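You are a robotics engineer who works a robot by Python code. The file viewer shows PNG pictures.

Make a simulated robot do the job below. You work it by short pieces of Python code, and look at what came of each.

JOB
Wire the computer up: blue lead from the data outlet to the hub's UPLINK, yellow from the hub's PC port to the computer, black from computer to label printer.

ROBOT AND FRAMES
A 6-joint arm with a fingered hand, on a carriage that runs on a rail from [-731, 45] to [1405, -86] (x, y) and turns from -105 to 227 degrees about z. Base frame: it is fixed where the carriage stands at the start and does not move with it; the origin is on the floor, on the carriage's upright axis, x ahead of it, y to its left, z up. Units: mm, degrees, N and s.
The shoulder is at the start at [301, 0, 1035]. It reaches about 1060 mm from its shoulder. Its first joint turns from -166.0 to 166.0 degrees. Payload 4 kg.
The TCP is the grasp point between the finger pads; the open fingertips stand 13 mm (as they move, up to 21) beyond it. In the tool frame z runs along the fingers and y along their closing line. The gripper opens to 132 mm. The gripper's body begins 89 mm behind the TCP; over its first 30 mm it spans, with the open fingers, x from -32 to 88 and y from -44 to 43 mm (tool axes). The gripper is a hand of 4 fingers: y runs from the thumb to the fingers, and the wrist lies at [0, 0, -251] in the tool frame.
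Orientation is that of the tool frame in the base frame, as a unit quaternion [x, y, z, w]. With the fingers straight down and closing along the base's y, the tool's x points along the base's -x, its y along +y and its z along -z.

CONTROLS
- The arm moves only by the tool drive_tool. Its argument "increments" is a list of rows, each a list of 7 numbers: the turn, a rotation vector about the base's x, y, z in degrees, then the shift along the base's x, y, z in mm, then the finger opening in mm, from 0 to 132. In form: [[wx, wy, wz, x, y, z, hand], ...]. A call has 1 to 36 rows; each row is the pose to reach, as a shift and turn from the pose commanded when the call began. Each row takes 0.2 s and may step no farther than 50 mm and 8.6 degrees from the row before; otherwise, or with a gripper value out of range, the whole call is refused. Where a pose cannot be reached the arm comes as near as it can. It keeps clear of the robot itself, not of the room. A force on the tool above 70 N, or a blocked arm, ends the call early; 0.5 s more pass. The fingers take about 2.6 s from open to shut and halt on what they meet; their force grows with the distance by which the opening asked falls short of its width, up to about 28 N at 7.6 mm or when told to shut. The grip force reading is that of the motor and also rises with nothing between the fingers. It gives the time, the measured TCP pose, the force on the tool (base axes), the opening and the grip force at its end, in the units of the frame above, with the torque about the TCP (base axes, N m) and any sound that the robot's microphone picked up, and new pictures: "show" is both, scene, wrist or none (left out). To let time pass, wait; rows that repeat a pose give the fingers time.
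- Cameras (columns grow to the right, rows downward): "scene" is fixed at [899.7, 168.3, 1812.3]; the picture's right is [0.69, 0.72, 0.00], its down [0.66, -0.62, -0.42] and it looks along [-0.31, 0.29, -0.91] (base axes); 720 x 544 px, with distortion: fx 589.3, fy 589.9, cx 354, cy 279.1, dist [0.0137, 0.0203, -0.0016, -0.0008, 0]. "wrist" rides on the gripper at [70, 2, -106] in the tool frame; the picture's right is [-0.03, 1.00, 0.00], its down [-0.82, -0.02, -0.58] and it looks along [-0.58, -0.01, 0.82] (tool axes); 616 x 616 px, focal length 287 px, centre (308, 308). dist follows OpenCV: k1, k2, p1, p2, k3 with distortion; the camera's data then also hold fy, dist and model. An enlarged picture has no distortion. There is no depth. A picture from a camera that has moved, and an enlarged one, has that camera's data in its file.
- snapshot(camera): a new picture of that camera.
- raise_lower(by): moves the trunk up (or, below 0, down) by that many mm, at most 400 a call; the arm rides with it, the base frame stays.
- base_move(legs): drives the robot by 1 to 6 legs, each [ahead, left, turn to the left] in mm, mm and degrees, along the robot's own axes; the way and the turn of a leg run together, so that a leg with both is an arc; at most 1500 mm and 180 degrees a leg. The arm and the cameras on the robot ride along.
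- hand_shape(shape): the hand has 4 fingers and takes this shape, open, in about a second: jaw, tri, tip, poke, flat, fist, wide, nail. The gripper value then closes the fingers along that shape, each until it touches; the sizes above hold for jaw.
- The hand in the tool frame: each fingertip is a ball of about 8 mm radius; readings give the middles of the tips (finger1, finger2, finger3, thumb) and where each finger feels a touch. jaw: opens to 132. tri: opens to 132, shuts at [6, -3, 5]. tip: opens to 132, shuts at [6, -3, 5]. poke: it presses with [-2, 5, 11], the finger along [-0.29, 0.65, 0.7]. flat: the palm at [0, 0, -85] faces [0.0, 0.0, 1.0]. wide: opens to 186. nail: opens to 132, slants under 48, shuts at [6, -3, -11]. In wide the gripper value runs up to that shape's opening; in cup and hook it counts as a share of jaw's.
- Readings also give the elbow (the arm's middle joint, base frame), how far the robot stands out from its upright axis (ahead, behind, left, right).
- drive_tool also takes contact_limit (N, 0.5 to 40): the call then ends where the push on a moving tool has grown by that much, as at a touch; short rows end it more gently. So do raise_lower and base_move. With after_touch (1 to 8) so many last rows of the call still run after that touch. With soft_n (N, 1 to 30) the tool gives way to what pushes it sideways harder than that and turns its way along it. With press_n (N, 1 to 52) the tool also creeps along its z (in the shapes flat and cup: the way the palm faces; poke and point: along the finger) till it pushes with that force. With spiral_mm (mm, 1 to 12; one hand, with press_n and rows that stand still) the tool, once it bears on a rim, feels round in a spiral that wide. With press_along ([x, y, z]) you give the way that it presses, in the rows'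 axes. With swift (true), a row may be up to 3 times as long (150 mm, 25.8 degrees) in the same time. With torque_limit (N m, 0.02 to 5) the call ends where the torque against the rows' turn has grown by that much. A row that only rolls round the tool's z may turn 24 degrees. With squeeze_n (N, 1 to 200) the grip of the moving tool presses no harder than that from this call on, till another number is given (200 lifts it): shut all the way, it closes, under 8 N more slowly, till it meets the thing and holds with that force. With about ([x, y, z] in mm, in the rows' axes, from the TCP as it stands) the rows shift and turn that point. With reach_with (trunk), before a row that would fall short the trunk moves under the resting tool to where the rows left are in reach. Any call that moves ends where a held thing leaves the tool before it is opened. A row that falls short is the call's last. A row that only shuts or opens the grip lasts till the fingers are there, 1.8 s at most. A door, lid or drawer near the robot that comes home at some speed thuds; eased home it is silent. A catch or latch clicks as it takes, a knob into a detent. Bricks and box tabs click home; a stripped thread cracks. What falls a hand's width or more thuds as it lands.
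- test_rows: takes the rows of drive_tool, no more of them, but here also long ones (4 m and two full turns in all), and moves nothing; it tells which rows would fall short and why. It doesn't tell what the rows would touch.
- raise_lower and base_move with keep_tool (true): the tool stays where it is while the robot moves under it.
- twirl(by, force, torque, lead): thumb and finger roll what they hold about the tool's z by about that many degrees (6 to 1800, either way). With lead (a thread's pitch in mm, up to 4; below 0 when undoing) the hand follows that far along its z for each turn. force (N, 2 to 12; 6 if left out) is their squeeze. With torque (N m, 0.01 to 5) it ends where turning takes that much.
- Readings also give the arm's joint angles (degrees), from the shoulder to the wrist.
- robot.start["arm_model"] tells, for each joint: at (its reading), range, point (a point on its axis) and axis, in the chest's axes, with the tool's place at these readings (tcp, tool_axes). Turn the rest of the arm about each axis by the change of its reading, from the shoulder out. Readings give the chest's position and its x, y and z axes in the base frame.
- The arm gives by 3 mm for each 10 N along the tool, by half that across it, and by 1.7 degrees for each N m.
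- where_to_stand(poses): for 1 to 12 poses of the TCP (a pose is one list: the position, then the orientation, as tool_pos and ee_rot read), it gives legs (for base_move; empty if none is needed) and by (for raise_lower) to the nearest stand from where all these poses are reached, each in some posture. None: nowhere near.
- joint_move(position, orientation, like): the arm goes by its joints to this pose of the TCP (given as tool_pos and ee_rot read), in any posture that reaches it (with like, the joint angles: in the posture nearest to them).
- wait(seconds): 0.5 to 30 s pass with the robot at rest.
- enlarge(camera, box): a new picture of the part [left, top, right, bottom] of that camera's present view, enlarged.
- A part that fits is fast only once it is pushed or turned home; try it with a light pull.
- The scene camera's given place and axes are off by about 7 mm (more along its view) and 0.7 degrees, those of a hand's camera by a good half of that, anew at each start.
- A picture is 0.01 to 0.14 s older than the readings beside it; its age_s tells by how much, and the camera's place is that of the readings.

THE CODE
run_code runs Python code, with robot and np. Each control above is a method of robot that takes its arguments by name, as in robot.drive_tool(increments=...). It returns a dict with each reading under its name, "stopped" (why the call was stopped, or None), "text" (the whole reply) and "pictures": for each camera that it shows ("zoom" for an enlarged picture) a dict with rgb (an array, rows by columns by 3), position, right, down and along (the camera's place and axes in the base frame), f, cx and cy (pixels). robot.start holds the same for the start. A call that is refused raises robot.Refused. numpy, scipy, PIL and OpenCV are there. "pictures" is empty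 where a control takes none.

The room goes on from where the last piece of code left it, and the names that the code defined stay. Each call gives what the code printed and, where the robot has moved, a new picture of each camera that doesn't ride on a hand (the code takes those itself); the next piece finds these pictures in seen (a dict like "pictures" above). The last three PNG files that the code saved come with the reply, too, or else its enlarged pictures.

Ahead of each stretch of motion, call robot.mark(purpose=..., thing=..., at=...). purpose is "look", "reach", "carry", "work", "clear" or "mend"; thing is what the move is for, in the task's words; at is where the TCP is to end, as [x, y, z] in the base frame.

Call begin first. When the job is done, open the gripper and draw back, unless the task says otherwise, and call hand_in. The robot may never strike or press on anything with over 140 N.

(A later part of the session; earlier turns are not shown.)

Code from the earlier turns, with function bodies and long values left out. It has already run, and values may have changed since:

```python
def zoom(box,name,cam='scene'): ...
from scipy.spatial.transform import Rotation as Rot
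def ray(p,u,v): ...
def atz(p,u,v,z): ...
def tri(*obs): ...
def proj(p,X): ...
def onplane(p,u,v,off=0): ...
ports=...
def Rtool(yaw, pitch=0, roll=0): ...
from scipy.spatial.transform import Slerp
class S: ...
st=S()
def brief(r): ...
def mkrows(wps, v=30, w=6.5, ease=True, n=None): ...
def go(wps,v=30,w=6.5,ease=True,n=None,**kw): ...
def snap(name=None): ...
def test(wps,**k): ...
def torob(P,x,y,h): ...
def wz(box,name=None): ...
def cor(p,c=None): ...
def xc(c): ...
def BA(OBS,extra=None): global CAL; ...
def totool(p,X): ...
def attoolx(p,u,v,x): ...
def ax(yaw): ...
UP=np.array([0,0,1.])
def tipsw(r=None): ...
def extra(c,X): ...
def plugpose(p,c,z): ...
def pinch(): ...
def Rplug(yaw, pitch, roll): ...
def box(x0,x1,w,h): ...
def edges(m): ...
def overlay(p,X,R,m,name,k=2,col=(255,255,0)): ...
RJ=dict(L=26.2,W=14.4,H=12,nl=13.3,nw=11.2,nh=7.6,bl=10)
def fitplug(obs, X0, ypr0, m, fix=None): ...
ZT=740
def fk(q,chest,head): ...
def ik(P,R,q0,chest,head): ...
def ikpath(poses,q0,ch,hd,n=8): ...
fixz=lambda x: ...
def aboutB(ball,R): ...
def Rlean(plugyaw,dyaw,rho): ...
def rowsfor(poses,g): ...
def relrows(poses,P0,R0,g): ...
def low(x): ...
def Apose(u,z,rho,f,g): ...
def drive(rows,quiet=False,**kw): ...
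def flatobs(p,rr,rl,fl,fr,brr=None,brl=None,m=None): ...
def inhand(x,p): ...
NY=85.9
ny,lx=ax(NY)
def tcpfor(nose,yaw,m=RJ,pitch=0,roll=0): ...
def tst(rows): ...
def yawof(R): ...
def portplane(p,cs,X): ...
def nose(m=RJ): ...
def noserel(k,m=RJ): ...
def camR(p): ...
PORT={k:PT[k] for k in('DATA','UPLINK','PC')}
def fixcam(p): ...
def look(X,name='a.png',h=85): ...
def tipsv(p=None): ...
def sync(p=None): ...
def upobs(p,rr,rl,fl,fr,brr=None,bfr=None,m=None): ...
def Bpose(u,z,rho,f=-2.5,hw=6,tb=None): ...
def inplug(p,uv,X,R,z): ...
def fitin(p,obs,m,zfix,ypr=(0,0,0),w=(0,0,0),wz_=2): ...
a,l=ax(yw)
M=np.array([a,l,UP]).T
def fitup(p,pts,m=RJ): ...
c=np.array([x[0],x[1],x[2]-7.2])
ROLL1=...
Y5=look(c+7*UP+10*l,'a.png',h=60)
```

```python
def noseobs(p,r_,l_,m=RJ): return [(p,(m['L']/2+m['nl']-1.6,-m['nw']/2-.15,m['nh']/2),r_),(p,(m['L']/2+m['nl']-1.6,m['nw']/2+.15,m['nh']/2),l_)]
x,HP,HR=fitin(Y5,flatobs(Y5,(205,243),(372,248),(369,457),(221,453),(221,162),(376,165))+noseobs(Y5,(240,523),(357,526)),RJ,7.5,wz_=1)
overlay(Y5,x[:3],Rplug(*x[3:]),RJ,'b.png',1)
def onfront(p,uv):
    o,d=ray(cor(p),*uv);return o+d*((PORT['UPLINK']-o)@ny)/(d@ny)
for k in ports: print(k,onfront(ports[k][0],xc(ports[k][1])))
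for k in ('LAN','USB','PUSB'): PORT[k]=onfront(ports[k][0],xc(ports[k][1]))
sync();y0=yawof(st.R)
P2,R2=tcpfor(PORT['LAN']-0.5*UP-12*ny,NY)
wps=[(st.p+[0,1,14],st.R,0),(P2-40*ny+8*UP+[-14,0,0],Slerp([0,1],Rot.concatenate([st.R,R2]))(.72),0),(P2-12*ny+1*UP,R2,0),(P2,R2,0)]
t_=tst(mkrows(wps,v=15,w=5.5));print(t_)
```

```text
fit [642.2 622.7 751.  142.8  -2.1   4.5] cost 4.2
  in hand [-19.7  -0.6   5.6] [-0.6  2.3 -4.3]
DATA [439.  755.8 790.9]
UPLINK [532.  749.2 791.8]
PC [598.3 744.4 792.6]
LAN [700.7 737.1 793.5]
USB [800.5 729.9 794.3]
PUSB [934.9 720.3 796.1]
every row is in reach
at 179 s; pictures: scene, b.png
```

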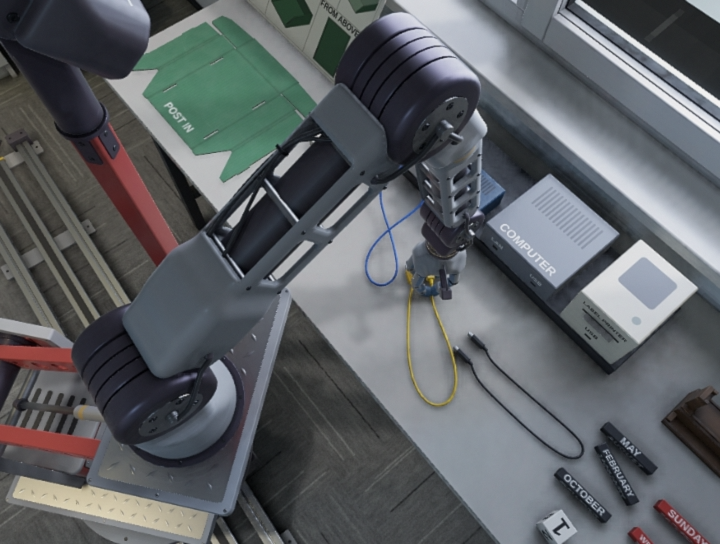

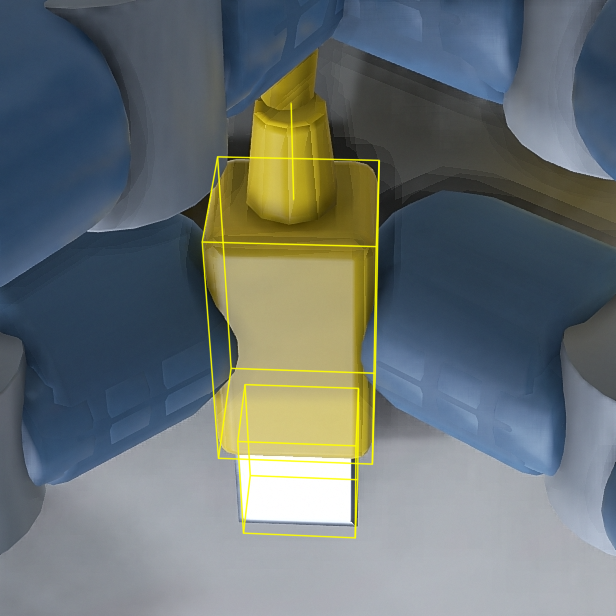

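```python
for k in ('PC','LAN','USB','PUSB'): PORT[k]=atz(cor(ports[k][0]),*xc(ports[k][1]),791.2);print(k,PORT[k])
NY=86.2;ny,lx=ax(NY);MN=np.array([ny,lx,UP]).T
HP=np.array([-20.5,-.55,6.5])
P2,R2=tcpfor(PORT['LAN']-0.7*UP-12*ny,NY)
wps=[(st.p+[0,1,14],st.R,0),(P2-40*ny+8*UP+[-14,0,0],Slerp([0,1],Rot.concatenate([st.R,R2]))(.72),0),(P2-12*ny+1*UP,R2,0),(P2,R2,0)]
robot.mark(purpose='carry',thing='yellow lead, first plug, to the LAN port',at=list(P2))
r=go(wps,v=15,w=5.5);noserel('LAN')
J1=look(PORT['LAN']-18*ny,'a.png',h=60)
```

```text
PC [597.9 745.2 791.2]
LAN [700.3 738.3 791.2]
USB [800.2 731.6 791.2]
PUSB [935.  722.9 791.2]
stop: None | pos [693.4, 680.6, 795.6] rot [-0.679, 0.733, -0.017, 0.041] F [-0.1, -0.5, -0.9] T [0.01, -0.01, 0.0] gap 0.3 ff 27.7
   tips [[18.2, 4.8, 6.3], [-18.2, 11.4, 4.9], [-17.9, -12.4, 4.6], [17.6, -1.0, 5.1]] j [-47.0, 50.9, 0.0, 103.9, -11.4, 23.1, -83.3]
    touch: [-, [-17.8, 6.5, 5.4], [-17.7, -7.9, 5.0], -]
    joints allow a turn about the tool's z of: [250.0, -90.0]
nose-port (fwd,left,up) [-10.9   1.7  -1.4] ypr [86.1  0.2 -0.4]
at 183 s; pictures: scene, a.png
```

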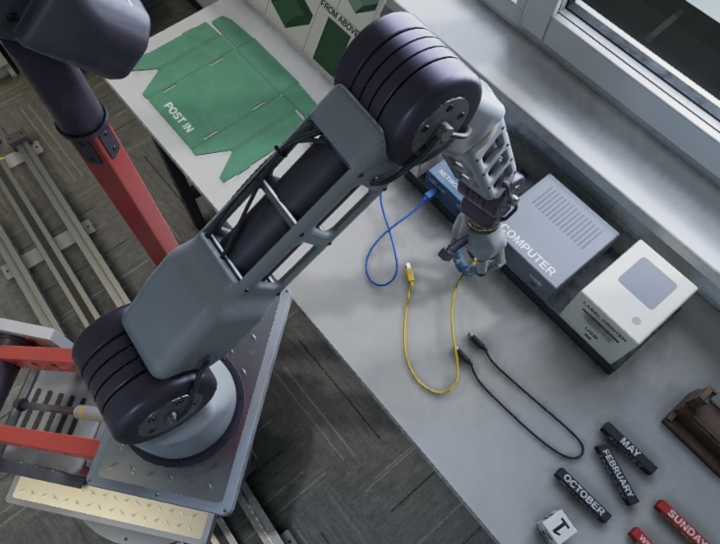

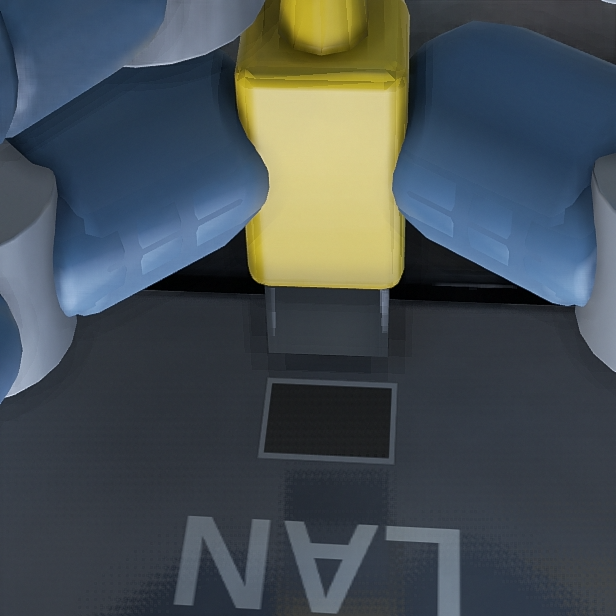

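```python
def align(p,k,cs,nose_r,nose_l,m=RJ):
    P=portplane(p,cs,PORT[k]);pc=P.mean(0)
    Rp=p['tR']*HR;X=p['tp']+p['tR'].apply(HP)
    e=[X+Rp.apply(inplug(p,q,X,Rp,m['nh']/2)) for q in(nose_r,nose_l)];print('nose edge in plug',[inplug(p,q,X,Rp,m['nh']/2) for q in(nose_r,nose_l)])
    n=(e[0]+e[1])/2-Rp.apply([0,0,m['nh']/2])
    d=(n-pc)@MN;print('nose edge - port (fwd,left,up)',d,'ypr',Rp.as_euler('ZYX',degrees=True));return d
d=align(J1,'LAN',[(267,378),(397,383),(394,464),(258,458)],(269,353),(388,356))
Xp=J1['tp']+J1['tR'].apply(HP);overlay(J1,Xp,J1['tR']*HR,RJ,'a.png',1)
```

```text
w 14.33 14.23 h 10.56 10.53 dz 0.15 0.13 [698.8 738.4 791.2]
nose edge in plug [array([25.1, -6.1,  3.8]), array([24.8,  5.9,  3.8])]
nose edge - port (fwd,left,up) [-13.6   0.4  -1.3] ypr [86.2  0.2 -0.3]
at 183 s; pictures: a.png
```

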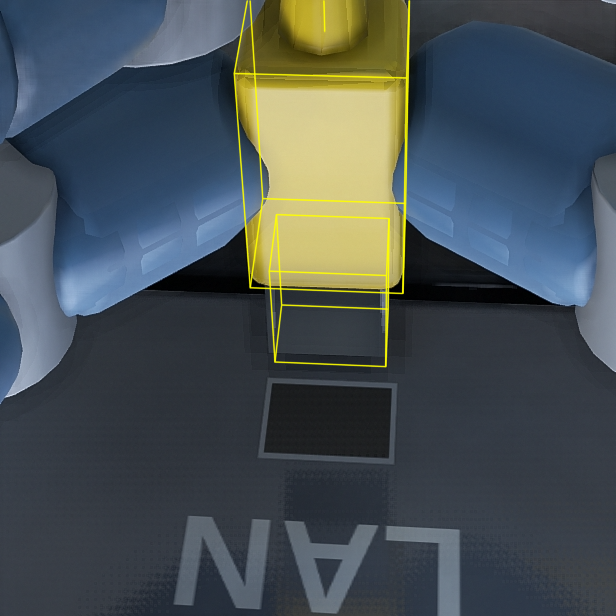

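```python
robot.mark(purpose='work',thing='yellow lead: push the plug into the LAN port',at=list(st.p+26*ny))
rows=[[0,0,0,*(ny*i*2+min(i/3,1)*(0.2*UP-0.4*lx)),0] for i in range(1,10)]
r=drive(rows,contact_limit=6);noserel('LAN')
J2=look(PORT['LAN']-6*ny,'a.png',h=45)
```

```text
stop: None | pos [695.5, 696.6, 795.8] rot [-0.679, 0.733, -0.017, 0.041] F [-1.5, -2.2, 0.8] T [0.0, -0.01, 0.06] gap 0.3 ff 28.3
   tips [[18.2, 4.8, 6.3], [-18.2, 11.4, 4.9], [-17.9, -12.4, 4.6], [17.6, -1.0, 5.1]] j [-47.0, 52.1, 0.0, 100.6, -10.4, 25.3, -84.4]
    touch: [-, [-19.3, 6.8, 5.5], [-18.1, -8.4, 3.9], -]
    joints allow a turn about the tool's z of: [250.0, -90.0]
nose-port (fwd,left,up) [ 5.2  0.7 -1.2] ypr [86.1  0.2 -0.4]
at 185 s; pictures: scene, a.png
```

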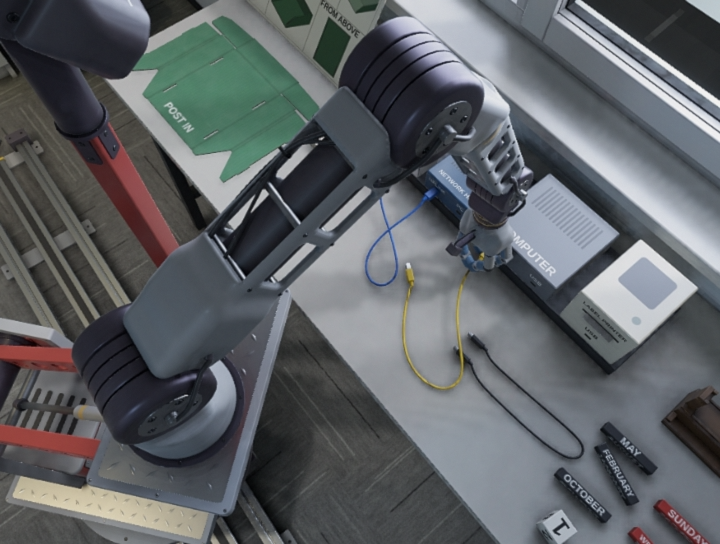

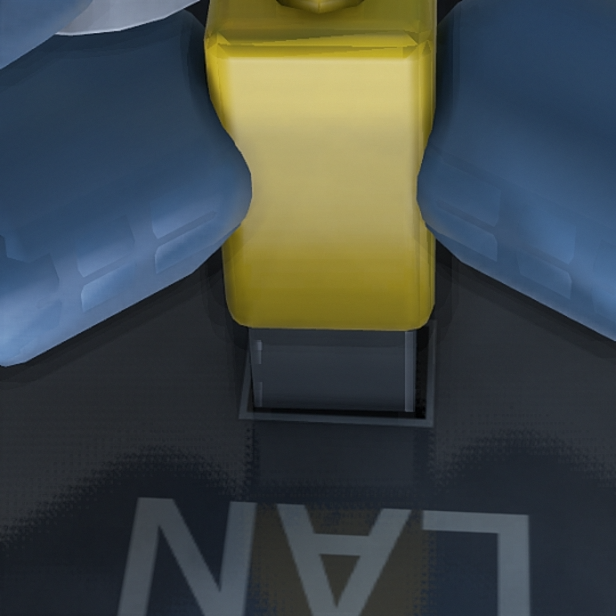

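```python
r=drive([[0,0,0,*(ny*i*1.5),0] for i in range(1,13)],contact_limit=11.5);noserel('LAN')
J3=look(PORT['LAN']-6*ny,'a.png',h=45)
```

```text
stop: stopped in row 11: the force on the tool changed by as much as was asked; the commanded pose now lies on the row's line, as far along as the tool got | pos [695.4, 706.0, 796.7] rot [-0.68, 0.732, -0.019, 0.037] F [-0.4, -2.6, 1.0] T [0.02, -0.03, 0.0] gap 0.3 ff 28.3
   tips [[18.2, 4.8, 6.3], [-18.2, 11.4, 4.9], [-17.9, -12.4, 4.6], [17.6, -1.0, 5.1]] j [-47.1, 53.0, 0.0, 98.2, -9.7, 27.2, -85.1]
    touch: [-, [-18.4, 6.6, 4.3], [-18.0, -7.9, 4.4], -]
    joints allow a turn about the tool's z of: [250.0, -80.0]
    heard: snap
    stopped in row 11: the force on the tool changed by as much as was asked; the commanded pose now lies on the row's line, as far along as the tool got
nose-port (fwd,left,up) [14.5  1.6 -0.7] ypr [86.3  0.7 -0.2]
at 188 s; pictures: scene, a.png
```

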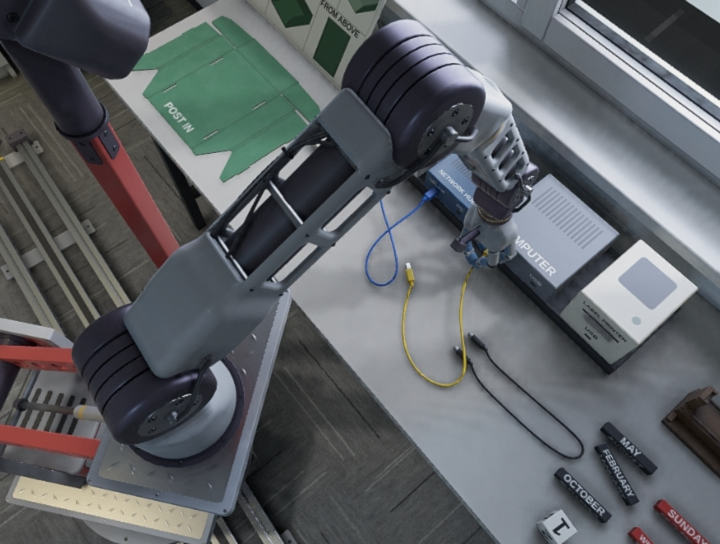

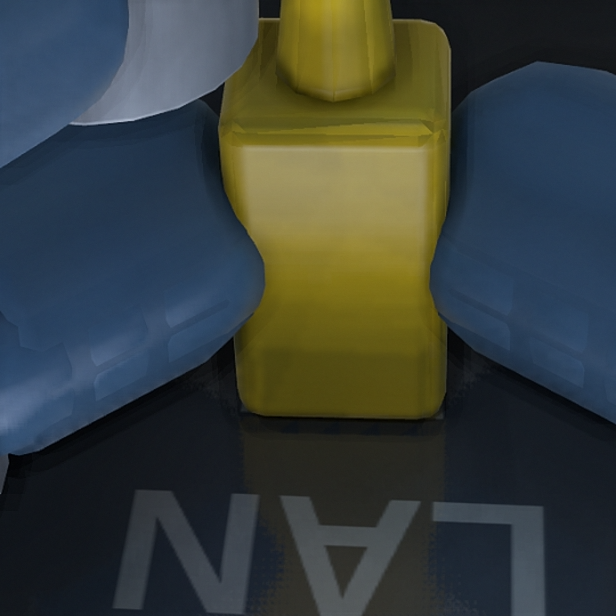

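```python
zs=zoom([375,245,455,305],'a.png');zs2=zoom([385,150,465,210],'b.png')
```

```text
at 188 s; pictures: a.png, b.png
```

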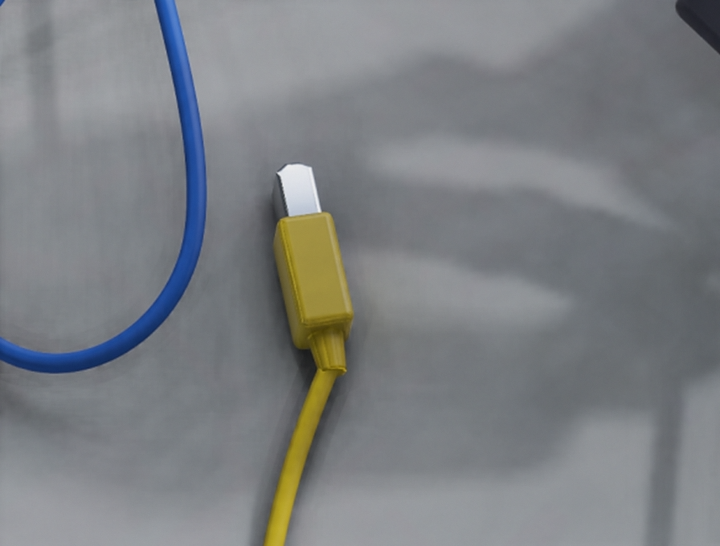

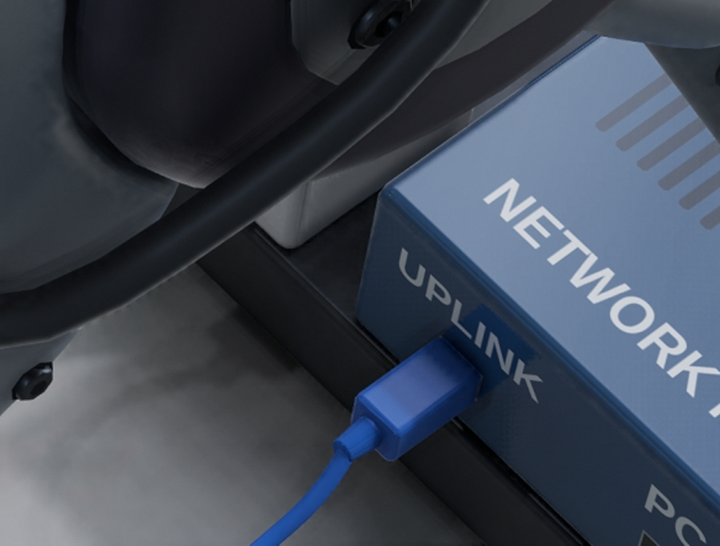

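```python
c,yw=plugpose(zs,[(353,314),(301,321),(278,218),(330,212)],754.4)
a,l=ax(yw);M=np.array([a,l,UP]).T;c[2]=ZT
robot.mark(purpose='clear',thing='yellow lead, plug in the LAN port',at=list(st.p-20*ny+45*UP))
r=drive([[0,0,0,*(-ny*.6),26]]*2,quiet=True);print(r['fingertips'],r['wrist_force'])
DY=-4;TB=np.array([-18,14.8,5.1])
P1,R1=Bpose(1.3,26,21.5)
wps=[(st.p-3*ny+24*UP,st.R,26),(st.p-35*ny+42*UP+[-15,0,0],Rtool(100,0,2),22),(P1+[6,10,40],Rlean(yw,DY-10,17),14.5),(P1+10*UP,R1,13.5),(P1,R1,13.5)]
rows=mkrows(wps,v=17,w=5.5);t_=tst(rows);print(t_,len(rows))
if t_.startswith('every'):
    robot.mark(purpose='reach',thing='yellow lead, second plug',at=list(P1))
    r=drive(rows)
    Y6=look(c+10*UP,'a.png',h=60);print((tipsv()-c)@M)
```

```text
centre [617.6 591.8 754.4] yaw 146.0 len 25.2 w 11.5 11.6
[[18.0, 20.7, 5.0], [-17.2, 22.4, 6.3], [-17.5, -22.0, 5.8], [18.0, -20.9, 4.5]] [-0.6, 0.0, 0.6]
every row is in reach 17
stop: None | pos [641.4, 586.2, 763.8] rot [0.928, -0.321, -0.053, 0.179] F [0.1, -0.2, 0.1] T [0.02, -0.01, 0.03] gap 13.8 ff 0.1
   tips [[17.8, 14.5, 4.1], [-17.8, 15.2, 4.6], [-18.0, -14.5, 4.8], [18.6, -15.0, 5.6]] j [-44.5, 56.1, 0.0, 103.4, 13.8, 41.0, -164.3]
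    joints allow a turn about the tool's z of: [330.0, 0.0]
[[-39.2   6.9  25.9]
 [ -3.6   5.1  25.1]
 [ -5.5 -22.3  14.1]
 [-42.1 -19.9  13.7]]
at 193 s; pictures: scene, a.png
```

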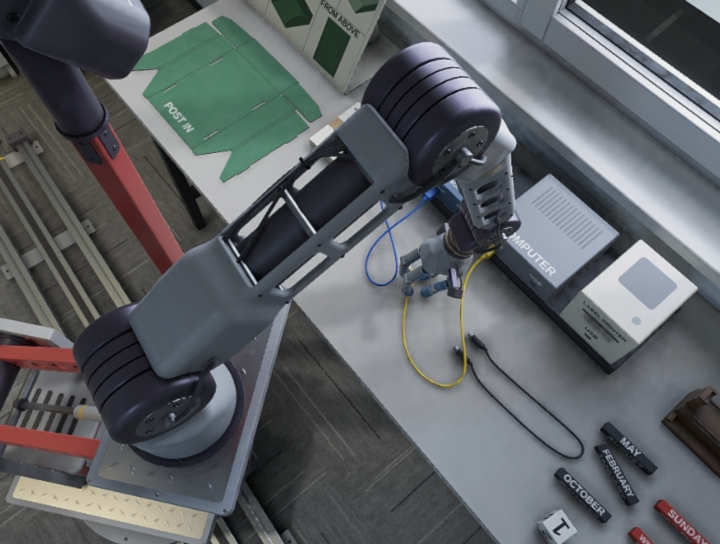

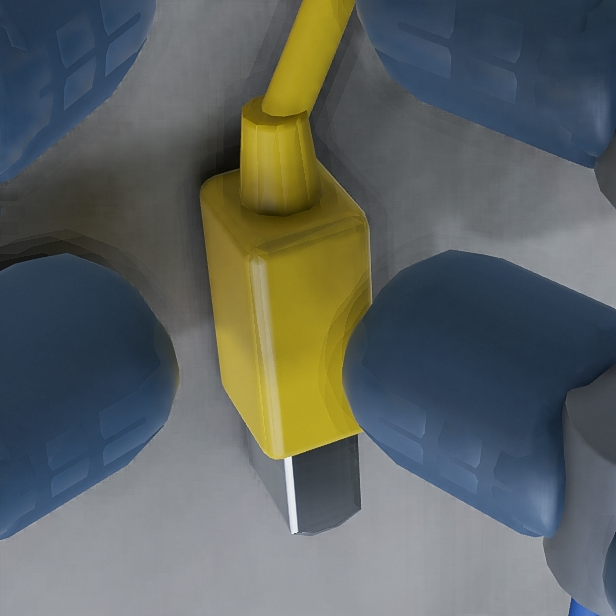

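```python
x=fitup(Y6,[(253,254),(366,217),None,(273,459),(201,186),(224,388)])
c=np.array([x[0],x[1],x[2]-7.2]);TB=np.array(st.r['fingertips'][1]);sync();print(c)
robot.mark(purpose='work',thing='yellow lead, second plug: roll it onto its wide side',at=list(Bpose(20,9.5,0)[0]))
r=drive(rowsfor([Bpose(*q) for q in [(.8,24,21.5),(1.3,22.6,21.4),(1.3,21.3,21.1),(1.3,20.3,20.7),(1.4,20.0,20.5)]],13.5))
Y7=look(c+10*UP,'a.png',h=60);print((tipsv()-c)@M)
def touchang():
    t=st.r.get('touch');
    if not t or not isinstance(t[1],(list,tuple)): return None
    d=np.array(t[1])-st.r['fingertips'][1];return np.degrees(np.arctan2(-d[1],d[2]))
print(r.get('touch'),touchang())
```

```text
fit [617.6 592.7 747.2 145.4   1.6  89.2] cost 1.8
  B rel [-4.1  5.9 25.2] A rel [ -6.1 -21.6  14.1]
[617.6 592.7 740. ]
stop: None | pos [639.3, 586.0, 760.9] rot [0.93, -0.319, -0.046, 0.174] F [0.7, 0.3, 3.7] T [-0.05, 0.11, 0.0] gap 13.2 ff 0.1
   tips [[17.8, 14.5, 4.1], [-18.4, 15.1, 6.2], [-18.0, -14.5, 4.8], [18.6, -15.0, 5.6]] j [-45.2, 56.2, 0.0, 103.7, 12.9, 39.9, -163.3]
    touch: [-, [-18.0, 12.0, 11.2], -, -]
    joints allow a turn about the tool's z of: [330.0, -10.0]
[[-38.5   9.5  22.4]
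 [ -2.4   8.5  19.7]
 [ -4.8 -19.6  10.5]
 [-41.4 -17.4  10.6]]
[None, [-18.0, 12.0, 11.2], None, None] 31.798912824294426
at 194 s; pictures: scene, a.png
```

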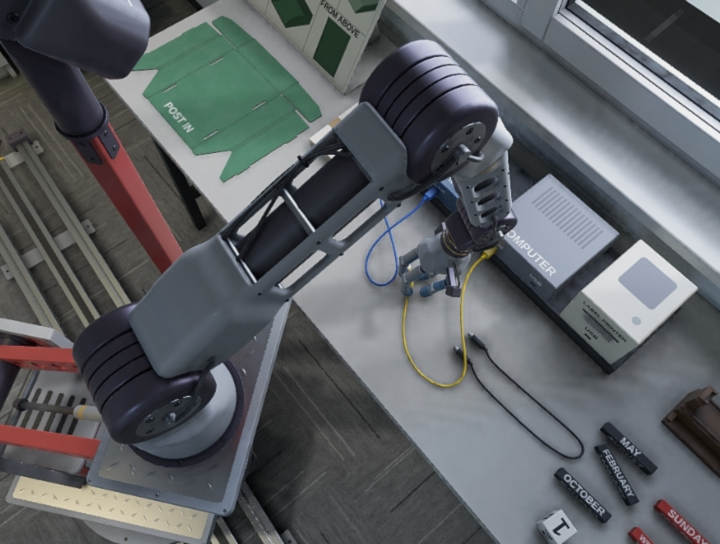

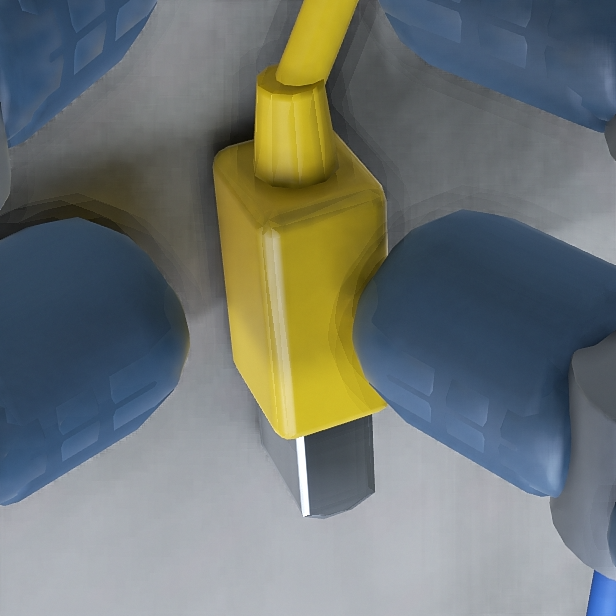

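```python
r=drive(rowsfor([Bpose(*q) for q in ROLL1+[(15.8,13.1,6.4),(16.6,12.3,4.6),(17.5,11.4,2.9),(18.4,10.6,1.3),(19.3,9.9,0),(20.2,9.5,0)]],13.5))
Y8=look(c+7*UP+11*l,'a.png',h=60);print((tipsv()-c)@M)
```

```text
stop: None | pos [627.0, 570.2, 754.9] rot [0.945, -0.326, 0.001, -0.001] F [0.4, 1.1, 1.1] T [0.01, 0.03, 0.0] gap 13.1 ff 0.1
   tips [[17.8, 14.5, 4.1], [-17.8, 14.0, 4.9], [-18.0, -14.5, 4.8], [18.6, -15.0, 5.6]] j [-51.1, 50.3, 0.0, 121.7, -1.0, 7.9, -145.0]
    touch: [[17.8, 14.5, 15.2], [-17.6, 8.6, 6.7], [-19.6, -13.1, 11.0], [17.9, -16.8, 15.4]]
    joints allow a turn about the tool's z of: [320.0, -30.0]
[[-37.3  29.5  10.6]
 [ -1.8  26.5   9.8]
 [ -3.6  -2.    9.9]
 [-40.2   0.1   9.2]]
at 198 s; pictures: scene, a.png
```

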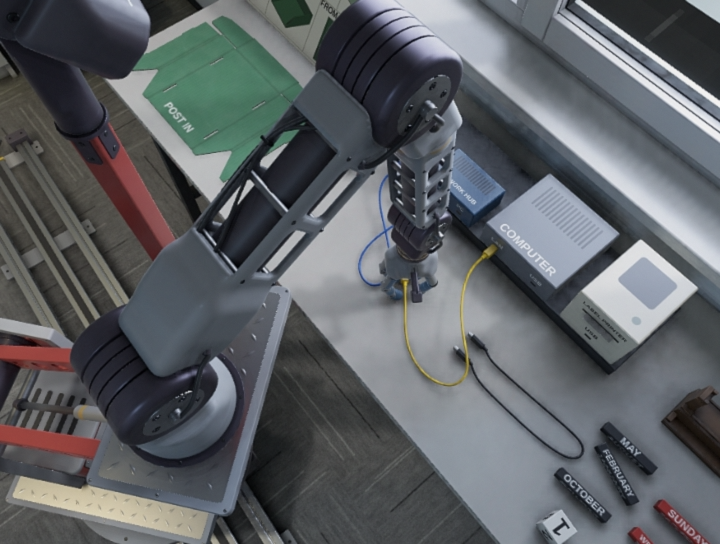

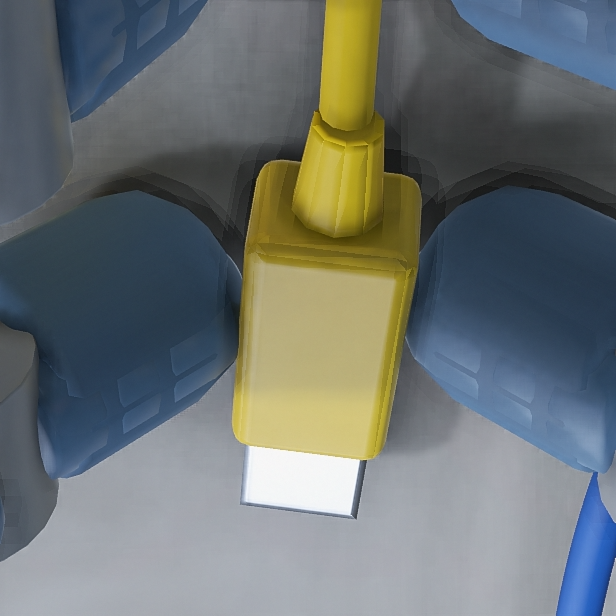

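```python
robot.mark(purpose='reach',thing='yellow lead, second plug: grip',at=list(st.p))
r=drive([[0,0,0,*(-.5*l+1.0*UP),13.5],[0,0,0,*(-.5*l+1.0*UP),0],[0,0,0,*(-.5*l+1.2*UP),0],[0,0,0,*(-.5*l+1.2*UP),0]],squeeze_n=200)
Y9=look(c+7*UP+12*l,'a.png',h=60);print((tipsv()-c)@M)
```

```text
stop: None | pos [626.9, 570.7, 754.7] rot [0.945, -0.326, 0.001, -0.001] F [0.3, 0.6, 0.5] T [-0.01, 0.02, 0.0] gap 0.3 ff 27.7
   tips [[18.5, 5.1, 5.1], [-17.8, 13.4, 3.5], [-18.6, -11.6, 3.1], [18.8, -6.6, 6.0]] j [-51.0, 50.2, 0.0, 121.6, -0.9, 8.1, -145.0]
    touch: [-, [-18.1, 7.7, 3.8], [-18.8, -5.5, 3.0], -]
    joints allow a turn about the tool's z of: [320.0, -30.0]
[[-38.2  19.2  10. ]
 [ -1.4  24.9  11.5]
 [ -2.3  -0.1  12. ]
 [-39.3   7.6   9.1]]
at 200 s; pictures: scene, a.png
```

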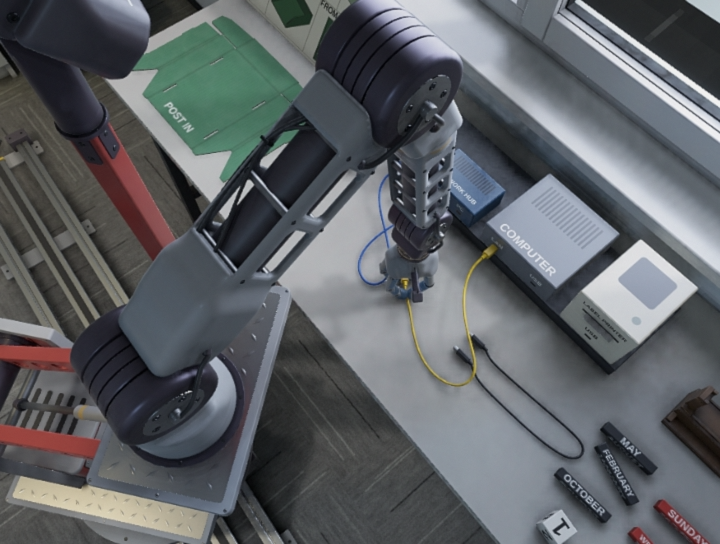

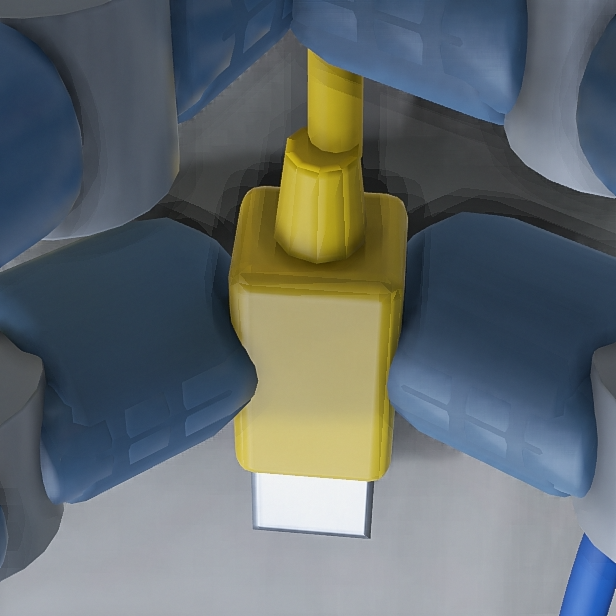

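```python
x,HP,HR=fitin(Y9,flatobs(Y9,(230,278),(401,289),(387,479),(237,470),(240,188),(405,197))+noseobs(Y9,(253,529),(371,538)),RJ,7.0,wz_=2)
overlay(Y9,x[:3],Rplug(*x[3:]),RJ,'b.png',1)
sync()
P2,R2=tcpfor(PORT['PC']-0.7*UP-12*ny,NY)
wps=[(st.p+[0,1,14],st.R,0),(P2-52*ny+10*UP+[3,0,0],Slerp([0,1],Rot.concatenate([st.R,R2]))(.7),0),(P2-12*ny+1*UP,R2,0),(P2,R2,0)]
rows=mkrows(wps,v=15,w=5.5);t_=tst(rows);print(t_)
if t_.startswith('every'):
    robot.mark(purpose='carry',thing='yellow lead, second plug, to the PC port',at=list(P2))
    r=drive(rows);noserel('PC')
    K1=look(PORT['PC']-20*ny,'a.png',h=60)
```

```text
fit [609.6 582.9 749.  141.3  -6.6   4.4] cost 14.1
  in hand [-21.2   1.3   6. ] [ 0.6  6.6 -4.6]
every row is in reach
stop: None | pos [596.4, 683.6, 795.5] rot [-0.687, 0.723, 0.009, 0.069] F [0.7, 0.5, 0.5] T [0.04, -0.03, 0.02] gap 0.4 ff 27.7
   tips [[18.5, 5.1, 5.1], [-17.8, 13.4, 3.5], [-18.6, -11.6, 3.1], [19.1, -4.0, 5.1]] j [-57.3, 49.7, 0.0, 107.8, -18.1, 17.2, -67.8]
    touch: [-, [-18.3, 8.6, 4.3], [-19.4, -5.5, 3.1], -]
    joints allow a turn about the tool's z of: [240.0, -100.0]
nose-port (fwd,left,up) [-13.4  -1.3   0.6] ypr [86.2  0.  -0. ]
at 205 s; pictures: scene, b.png, a.png
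```

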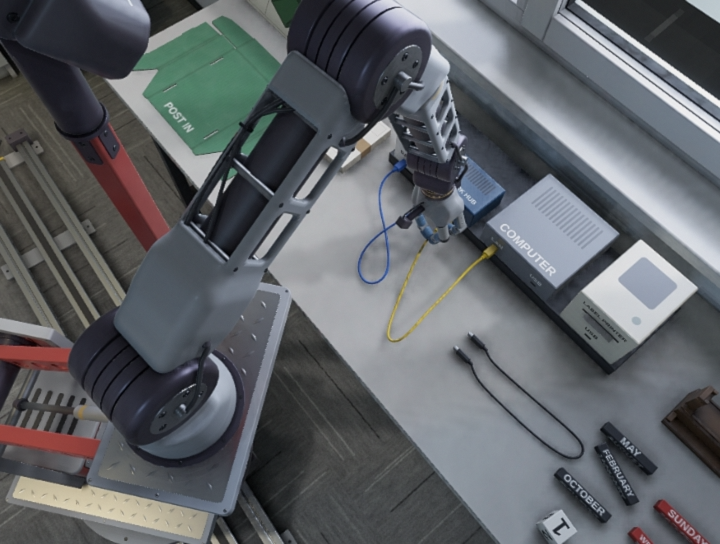

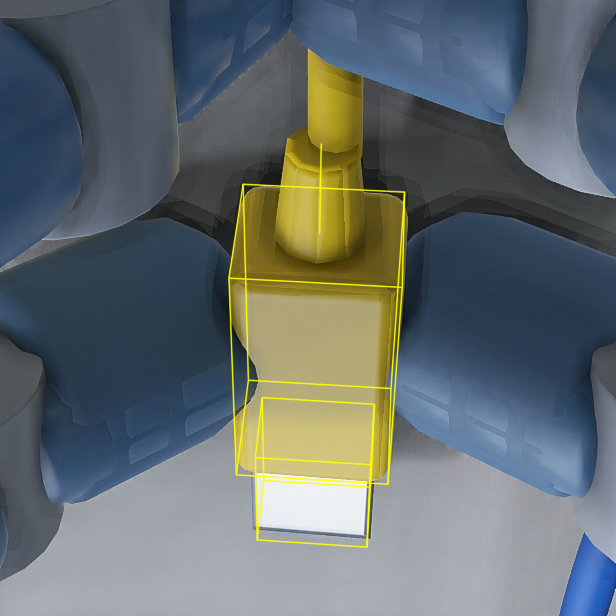

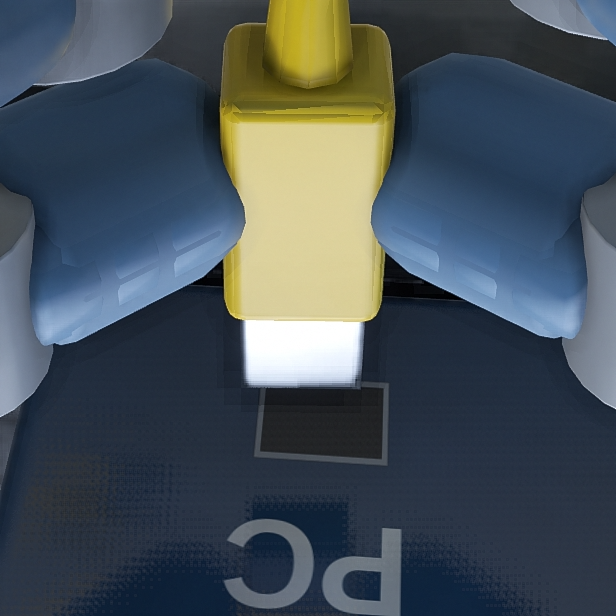

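```python
x,HP,HR=fitin(K1,flatobs(K1,(220,109),(394,114),(378,319),(227,318),(226,25),(386,27))+noseobs(K1,(246,386),(361,388)),RJ,6.5,wz_=2)
overlay(K1,x[:3],Rplug(*x[3:]),RJ,'a.png',1)
d=align(K1,'PC',[(261,375),(389,383),(387,465),(254,456)],(246,386),(361,388))
zs=zoom([350,210,510,360],'b.png')
```

```text
fit [596.4 704.3 792.2  86.6   4.1  -3.3] cost 12.4
  in hand [-20.5   1.2   5.5] [ 0.6  2.4 -1.3]
w 14.53 14.39 h 10.62 10.6 dz 0.04 0.01 [596.8 745.2 790.3]
nose edge in plug [array([24.9, -5.6,  3.8]), array([24.9,  5.8,  3.8])]
nose edge - port (fwd,left,up) [-16.   -2.1   3.7] ypr [86.6 -4.1 -3.3]
at 205 s; pictures: a.png, b.png
```

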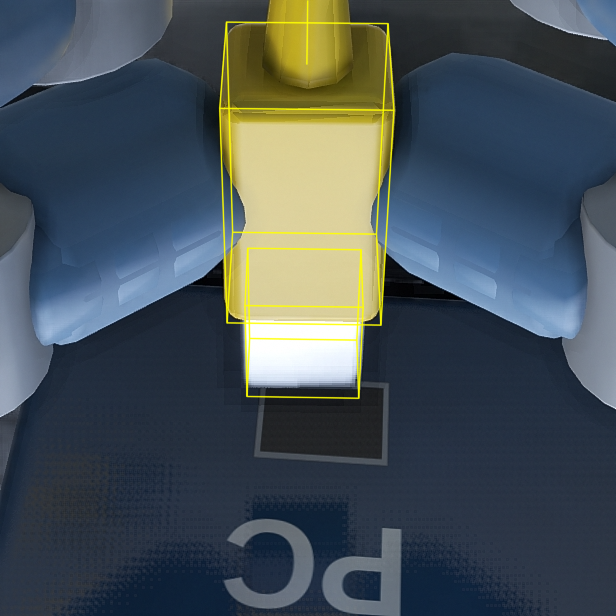

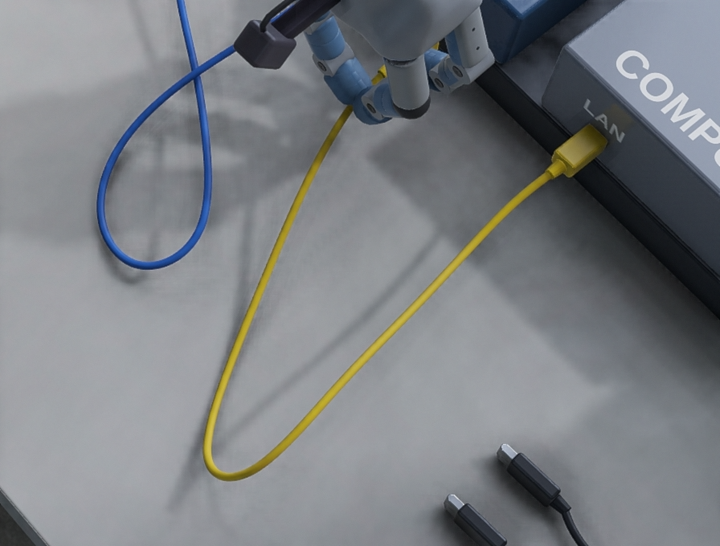

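```python
sync();pc=np.array([596.8,745.2,790.3])
P2,R2=tcpfor(pc-0.4*UP-7*ny,NY)
r=go([(P2,R2,0)],n=5,quiet=True)
K2=look(PORT['PC']-16*ny,'a.png',h=60)
```

```text
at 206 s; pictures: scene, a.png
```

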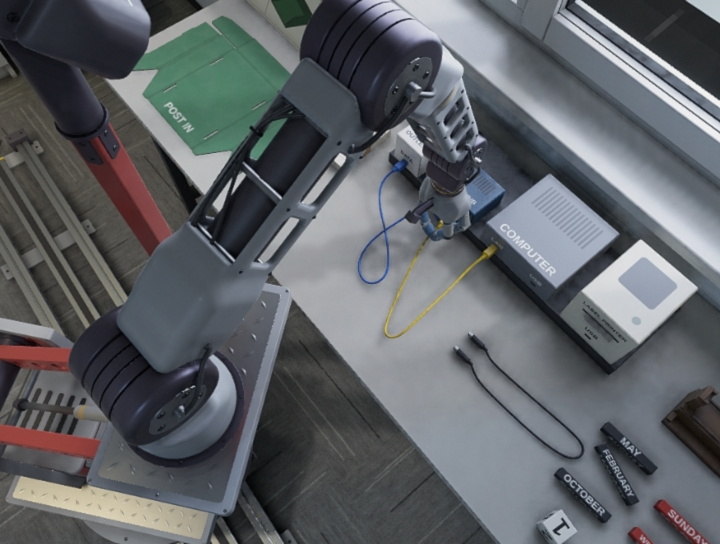

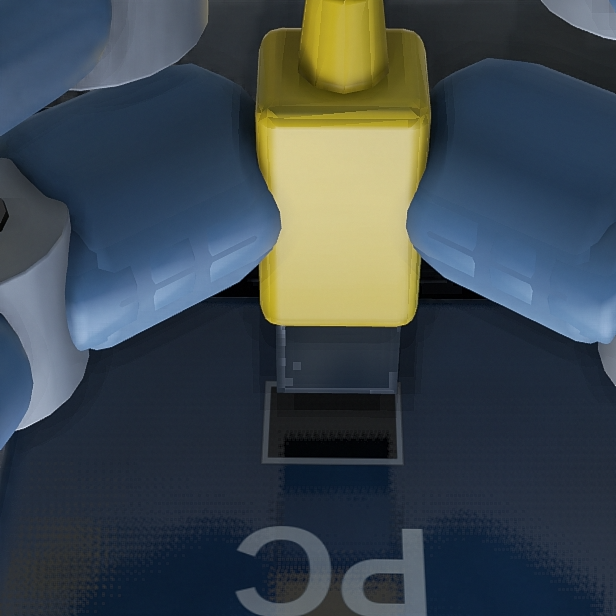

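```python
d=align(K2,'PC',[(266,382),(401,383),(403,464),(262,463)],(278,392),(397,394))
cz=float(np.clip(-0.4-d[2],-1.5,1.5));cl=float(np.clip(-d[1],-1.5,1.5));print(cl,cz)
robot.mark(purpose='work',thing='yellow lead: push the plug into the PC port',at=list(st.p+21*ny))
rows=[[0,0,0,*(ny*i*1.7+min(i/2,1)*(cz*UP+cl*lx)),0] for i in range(1,9)]
r=drive(rows,contact_limit=6);noserel('PC')
K3=look(PORT['PC']-6*ny,'a.png',h=45)
```

```text
w 14.34 14.2 h 10.37 10.39 dz 0.13 0.15 [596.6 745.3 792.2]
nose edge in plug [array([25. , -6. ,  3.8]), array([25. ,  5.8,  3.8])]
nose edge - port (fwd,left,up) [-6.7  0.4 -2. ] ypr [86.2  0.   0.1]
-0.4252285047499697 1.5
stop: None | pos [596.0, 703.6, 795.2] rot [-0.687, 0.726, 0.005, 0.021] F [-1.3, -3.7, 1.1] T [-0.02, -0.04, -0.01] gap 0.4 ff 28.3
   tips [[18.5, 5.1, 5.1], [-17.8, 13.4, 3.5], [-18.6, -11.6, 3.1], [19.1, -4.0, 5.1]] j [-55.7, 52.1, 0.0, 100.5, -3.4, 25.3, -83.1]
    touch: [-, [-17.9, 8.3, 4.1], [-18.7, -6.2, 2.8], -]
    joints allow a turn about the tool's z of: [250.0, -90.0]
nose-port (fwd,left,up) [ 5.5  0.5 -0.9] ypr [86.2  0.3  0.1]
at 208 s; pictures: scene, a.png
```

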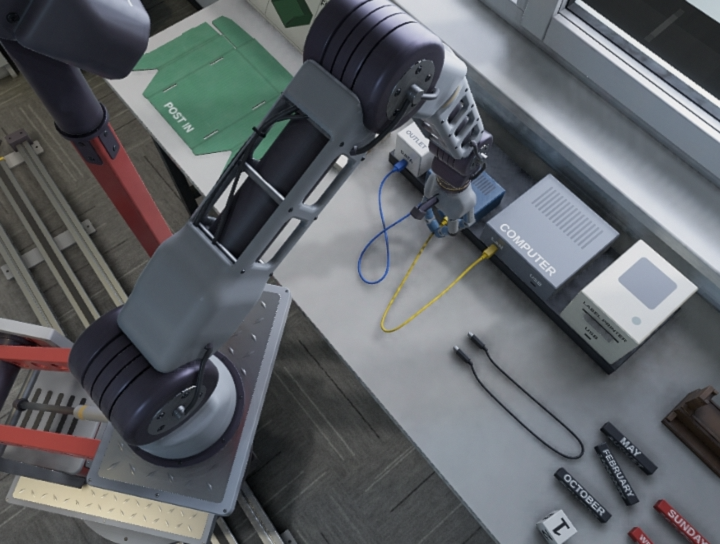

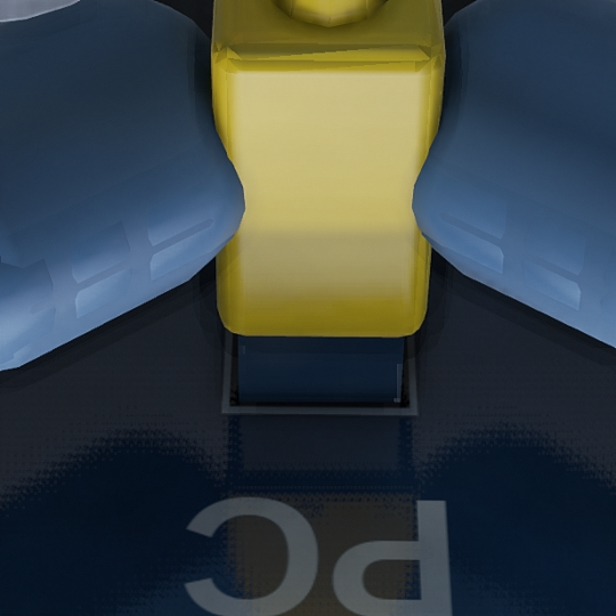

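```python
r=drive([[0,0,0,*(ny*i*1.5),0] for i in range(1,12)],contact_limit=11);noserel('PC')
K4=look(PORT['PC']-6*ny,'a.png',h=45)
zk=zoom([435,320,515,380],'b.png')
```

```text
stop: stopped in row 10: the force on the tool changed by as much as was asked; the commanded pose now lies on the row's line, as far along as the tool got | pos [596.5, 712.1, 795.1] rot [-0.688, 0.726, 0.004, 0.021] F [0.2, -4.1, 1.1] T [0.01, -0.03, 0.06] gap 0.4 ff 28.0
   tips [[18.5, 5.1, 5.1], [-19.1, 13.2, 3.1], [-18.6, -11.6, 3.1], [19.1, -4.0, 5.1]] j [-55.5, 52.9, 0.0, 98.6, -3.1, 26.6, -83.6]
    touch: [-, [-17.8, 7.7, 4.2], [-18.2, -6.1, 2.8], -]
    joints allow a turn about the tool's z of: [250.0, -90.0]
    heard: snap
    stopped in row 10: the force on the tool changed by as much as was asked; the commanded pose now lies on the row's line, as far along as the tool got
nose-port (fwd,left,up) [14.   0.6 -1. ] ypr [86.3  0.4  0. ]
at 210 s; pictures: scene, a.png, b.png
```

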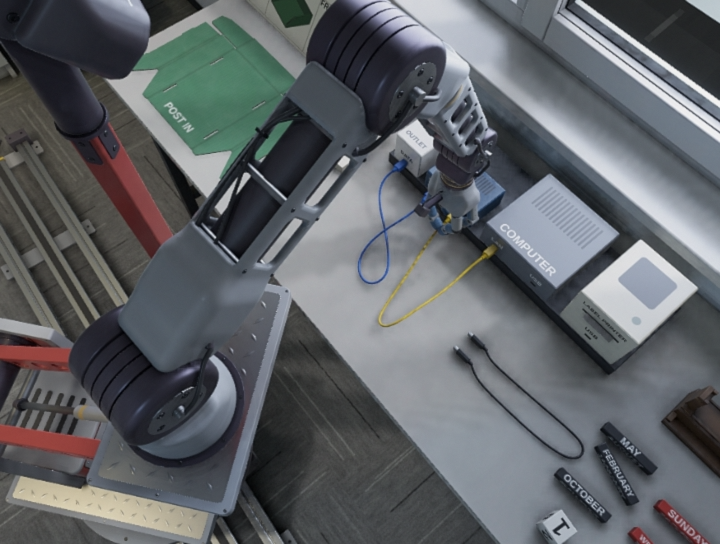

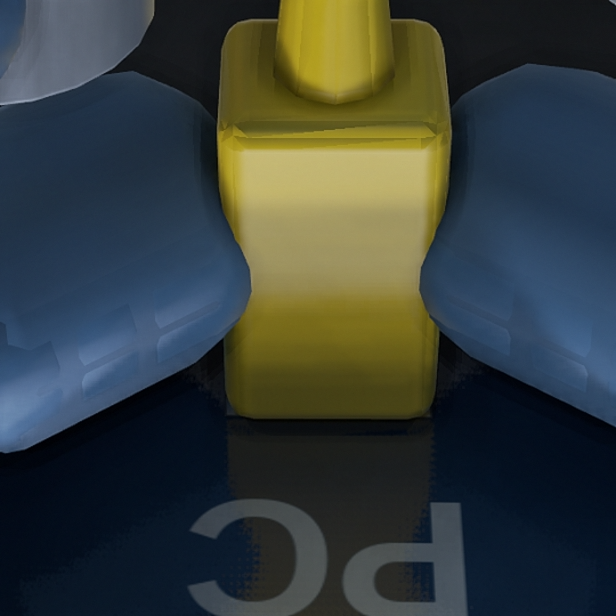

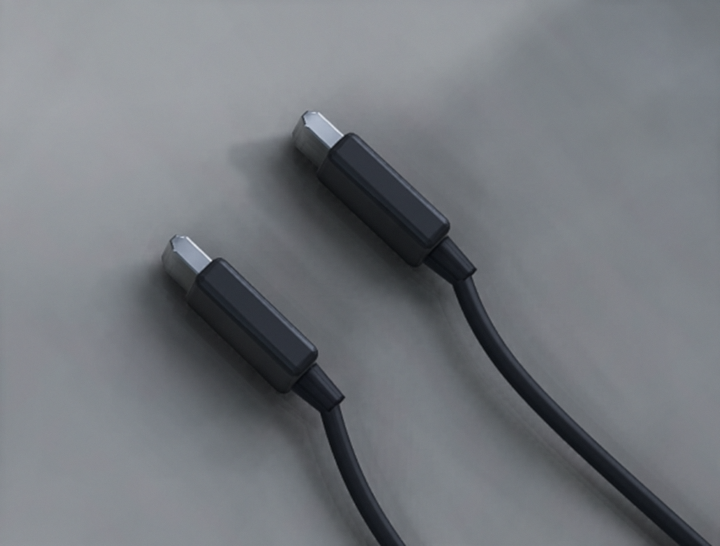

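```python
q1=zoom([380,150,425,184],'a.png');q2=zoom([468,236,513,270],'b.png')
```

```text
at 210 s; pictures: a.png, b.png
```

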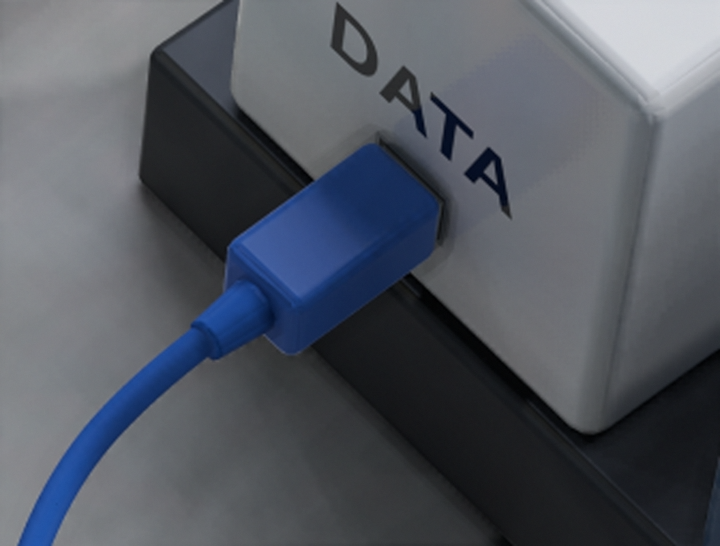

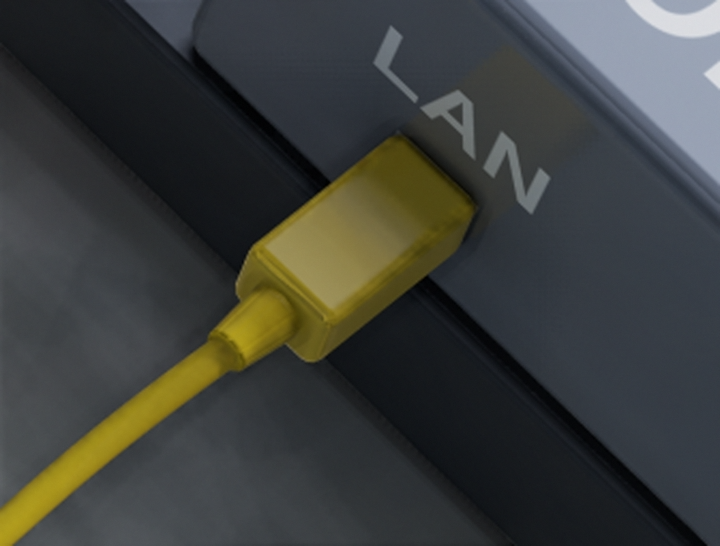

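```python
for k,p,cs in [('DATA',q1,[(228,245),(297,305),(441,201),(372,142)]),('LAN',q2,[(252,250),(331,321),(476,205),(397,134)]),('UPLINK',zs2,[(355,397),(398,436),(482,372),(439,334)])]:
    pc=atz(cor(ports[k][0]),*xc(ports[k][1]),791.0)
    P=np.array([atz(cor(p),*q,796.6) for q in cs]);print(k,((P-pc)@MN)[:,:2].round(1).tolist(),((P.mean(0)-pc)@MN))
Rd=Rtool(NY);Pd=PORT['DATA']-(15.5+18+1)*ny;Pd[2]=795
test([(st.p+[0,-5,35],Rd,24),(Pd+38*UP,Rd,22),(Pd,Rd,20),(Pd+6*ny,Rd,20)])
```

```text
DATA [[-27.8, 5.6], [-27.0, -7.4], [-1.3, -7.0], [-2.1, 5.9]] [-14.5  -0.7   5.6]
LAN [[-26.1, 6.4], [-25.5, -6.8], [-0.2, -6.7], [-0.7, 6.5]] [-13.1  -0.1   5.6]
UPLINK [[-26.1, 7.0], [-25.6, -6.7], [0.5, -6.2], [-0.1, 7.4]] [-12.8   0.4   5.6]
every row is in reach
at 210 s; pictures: scene
```

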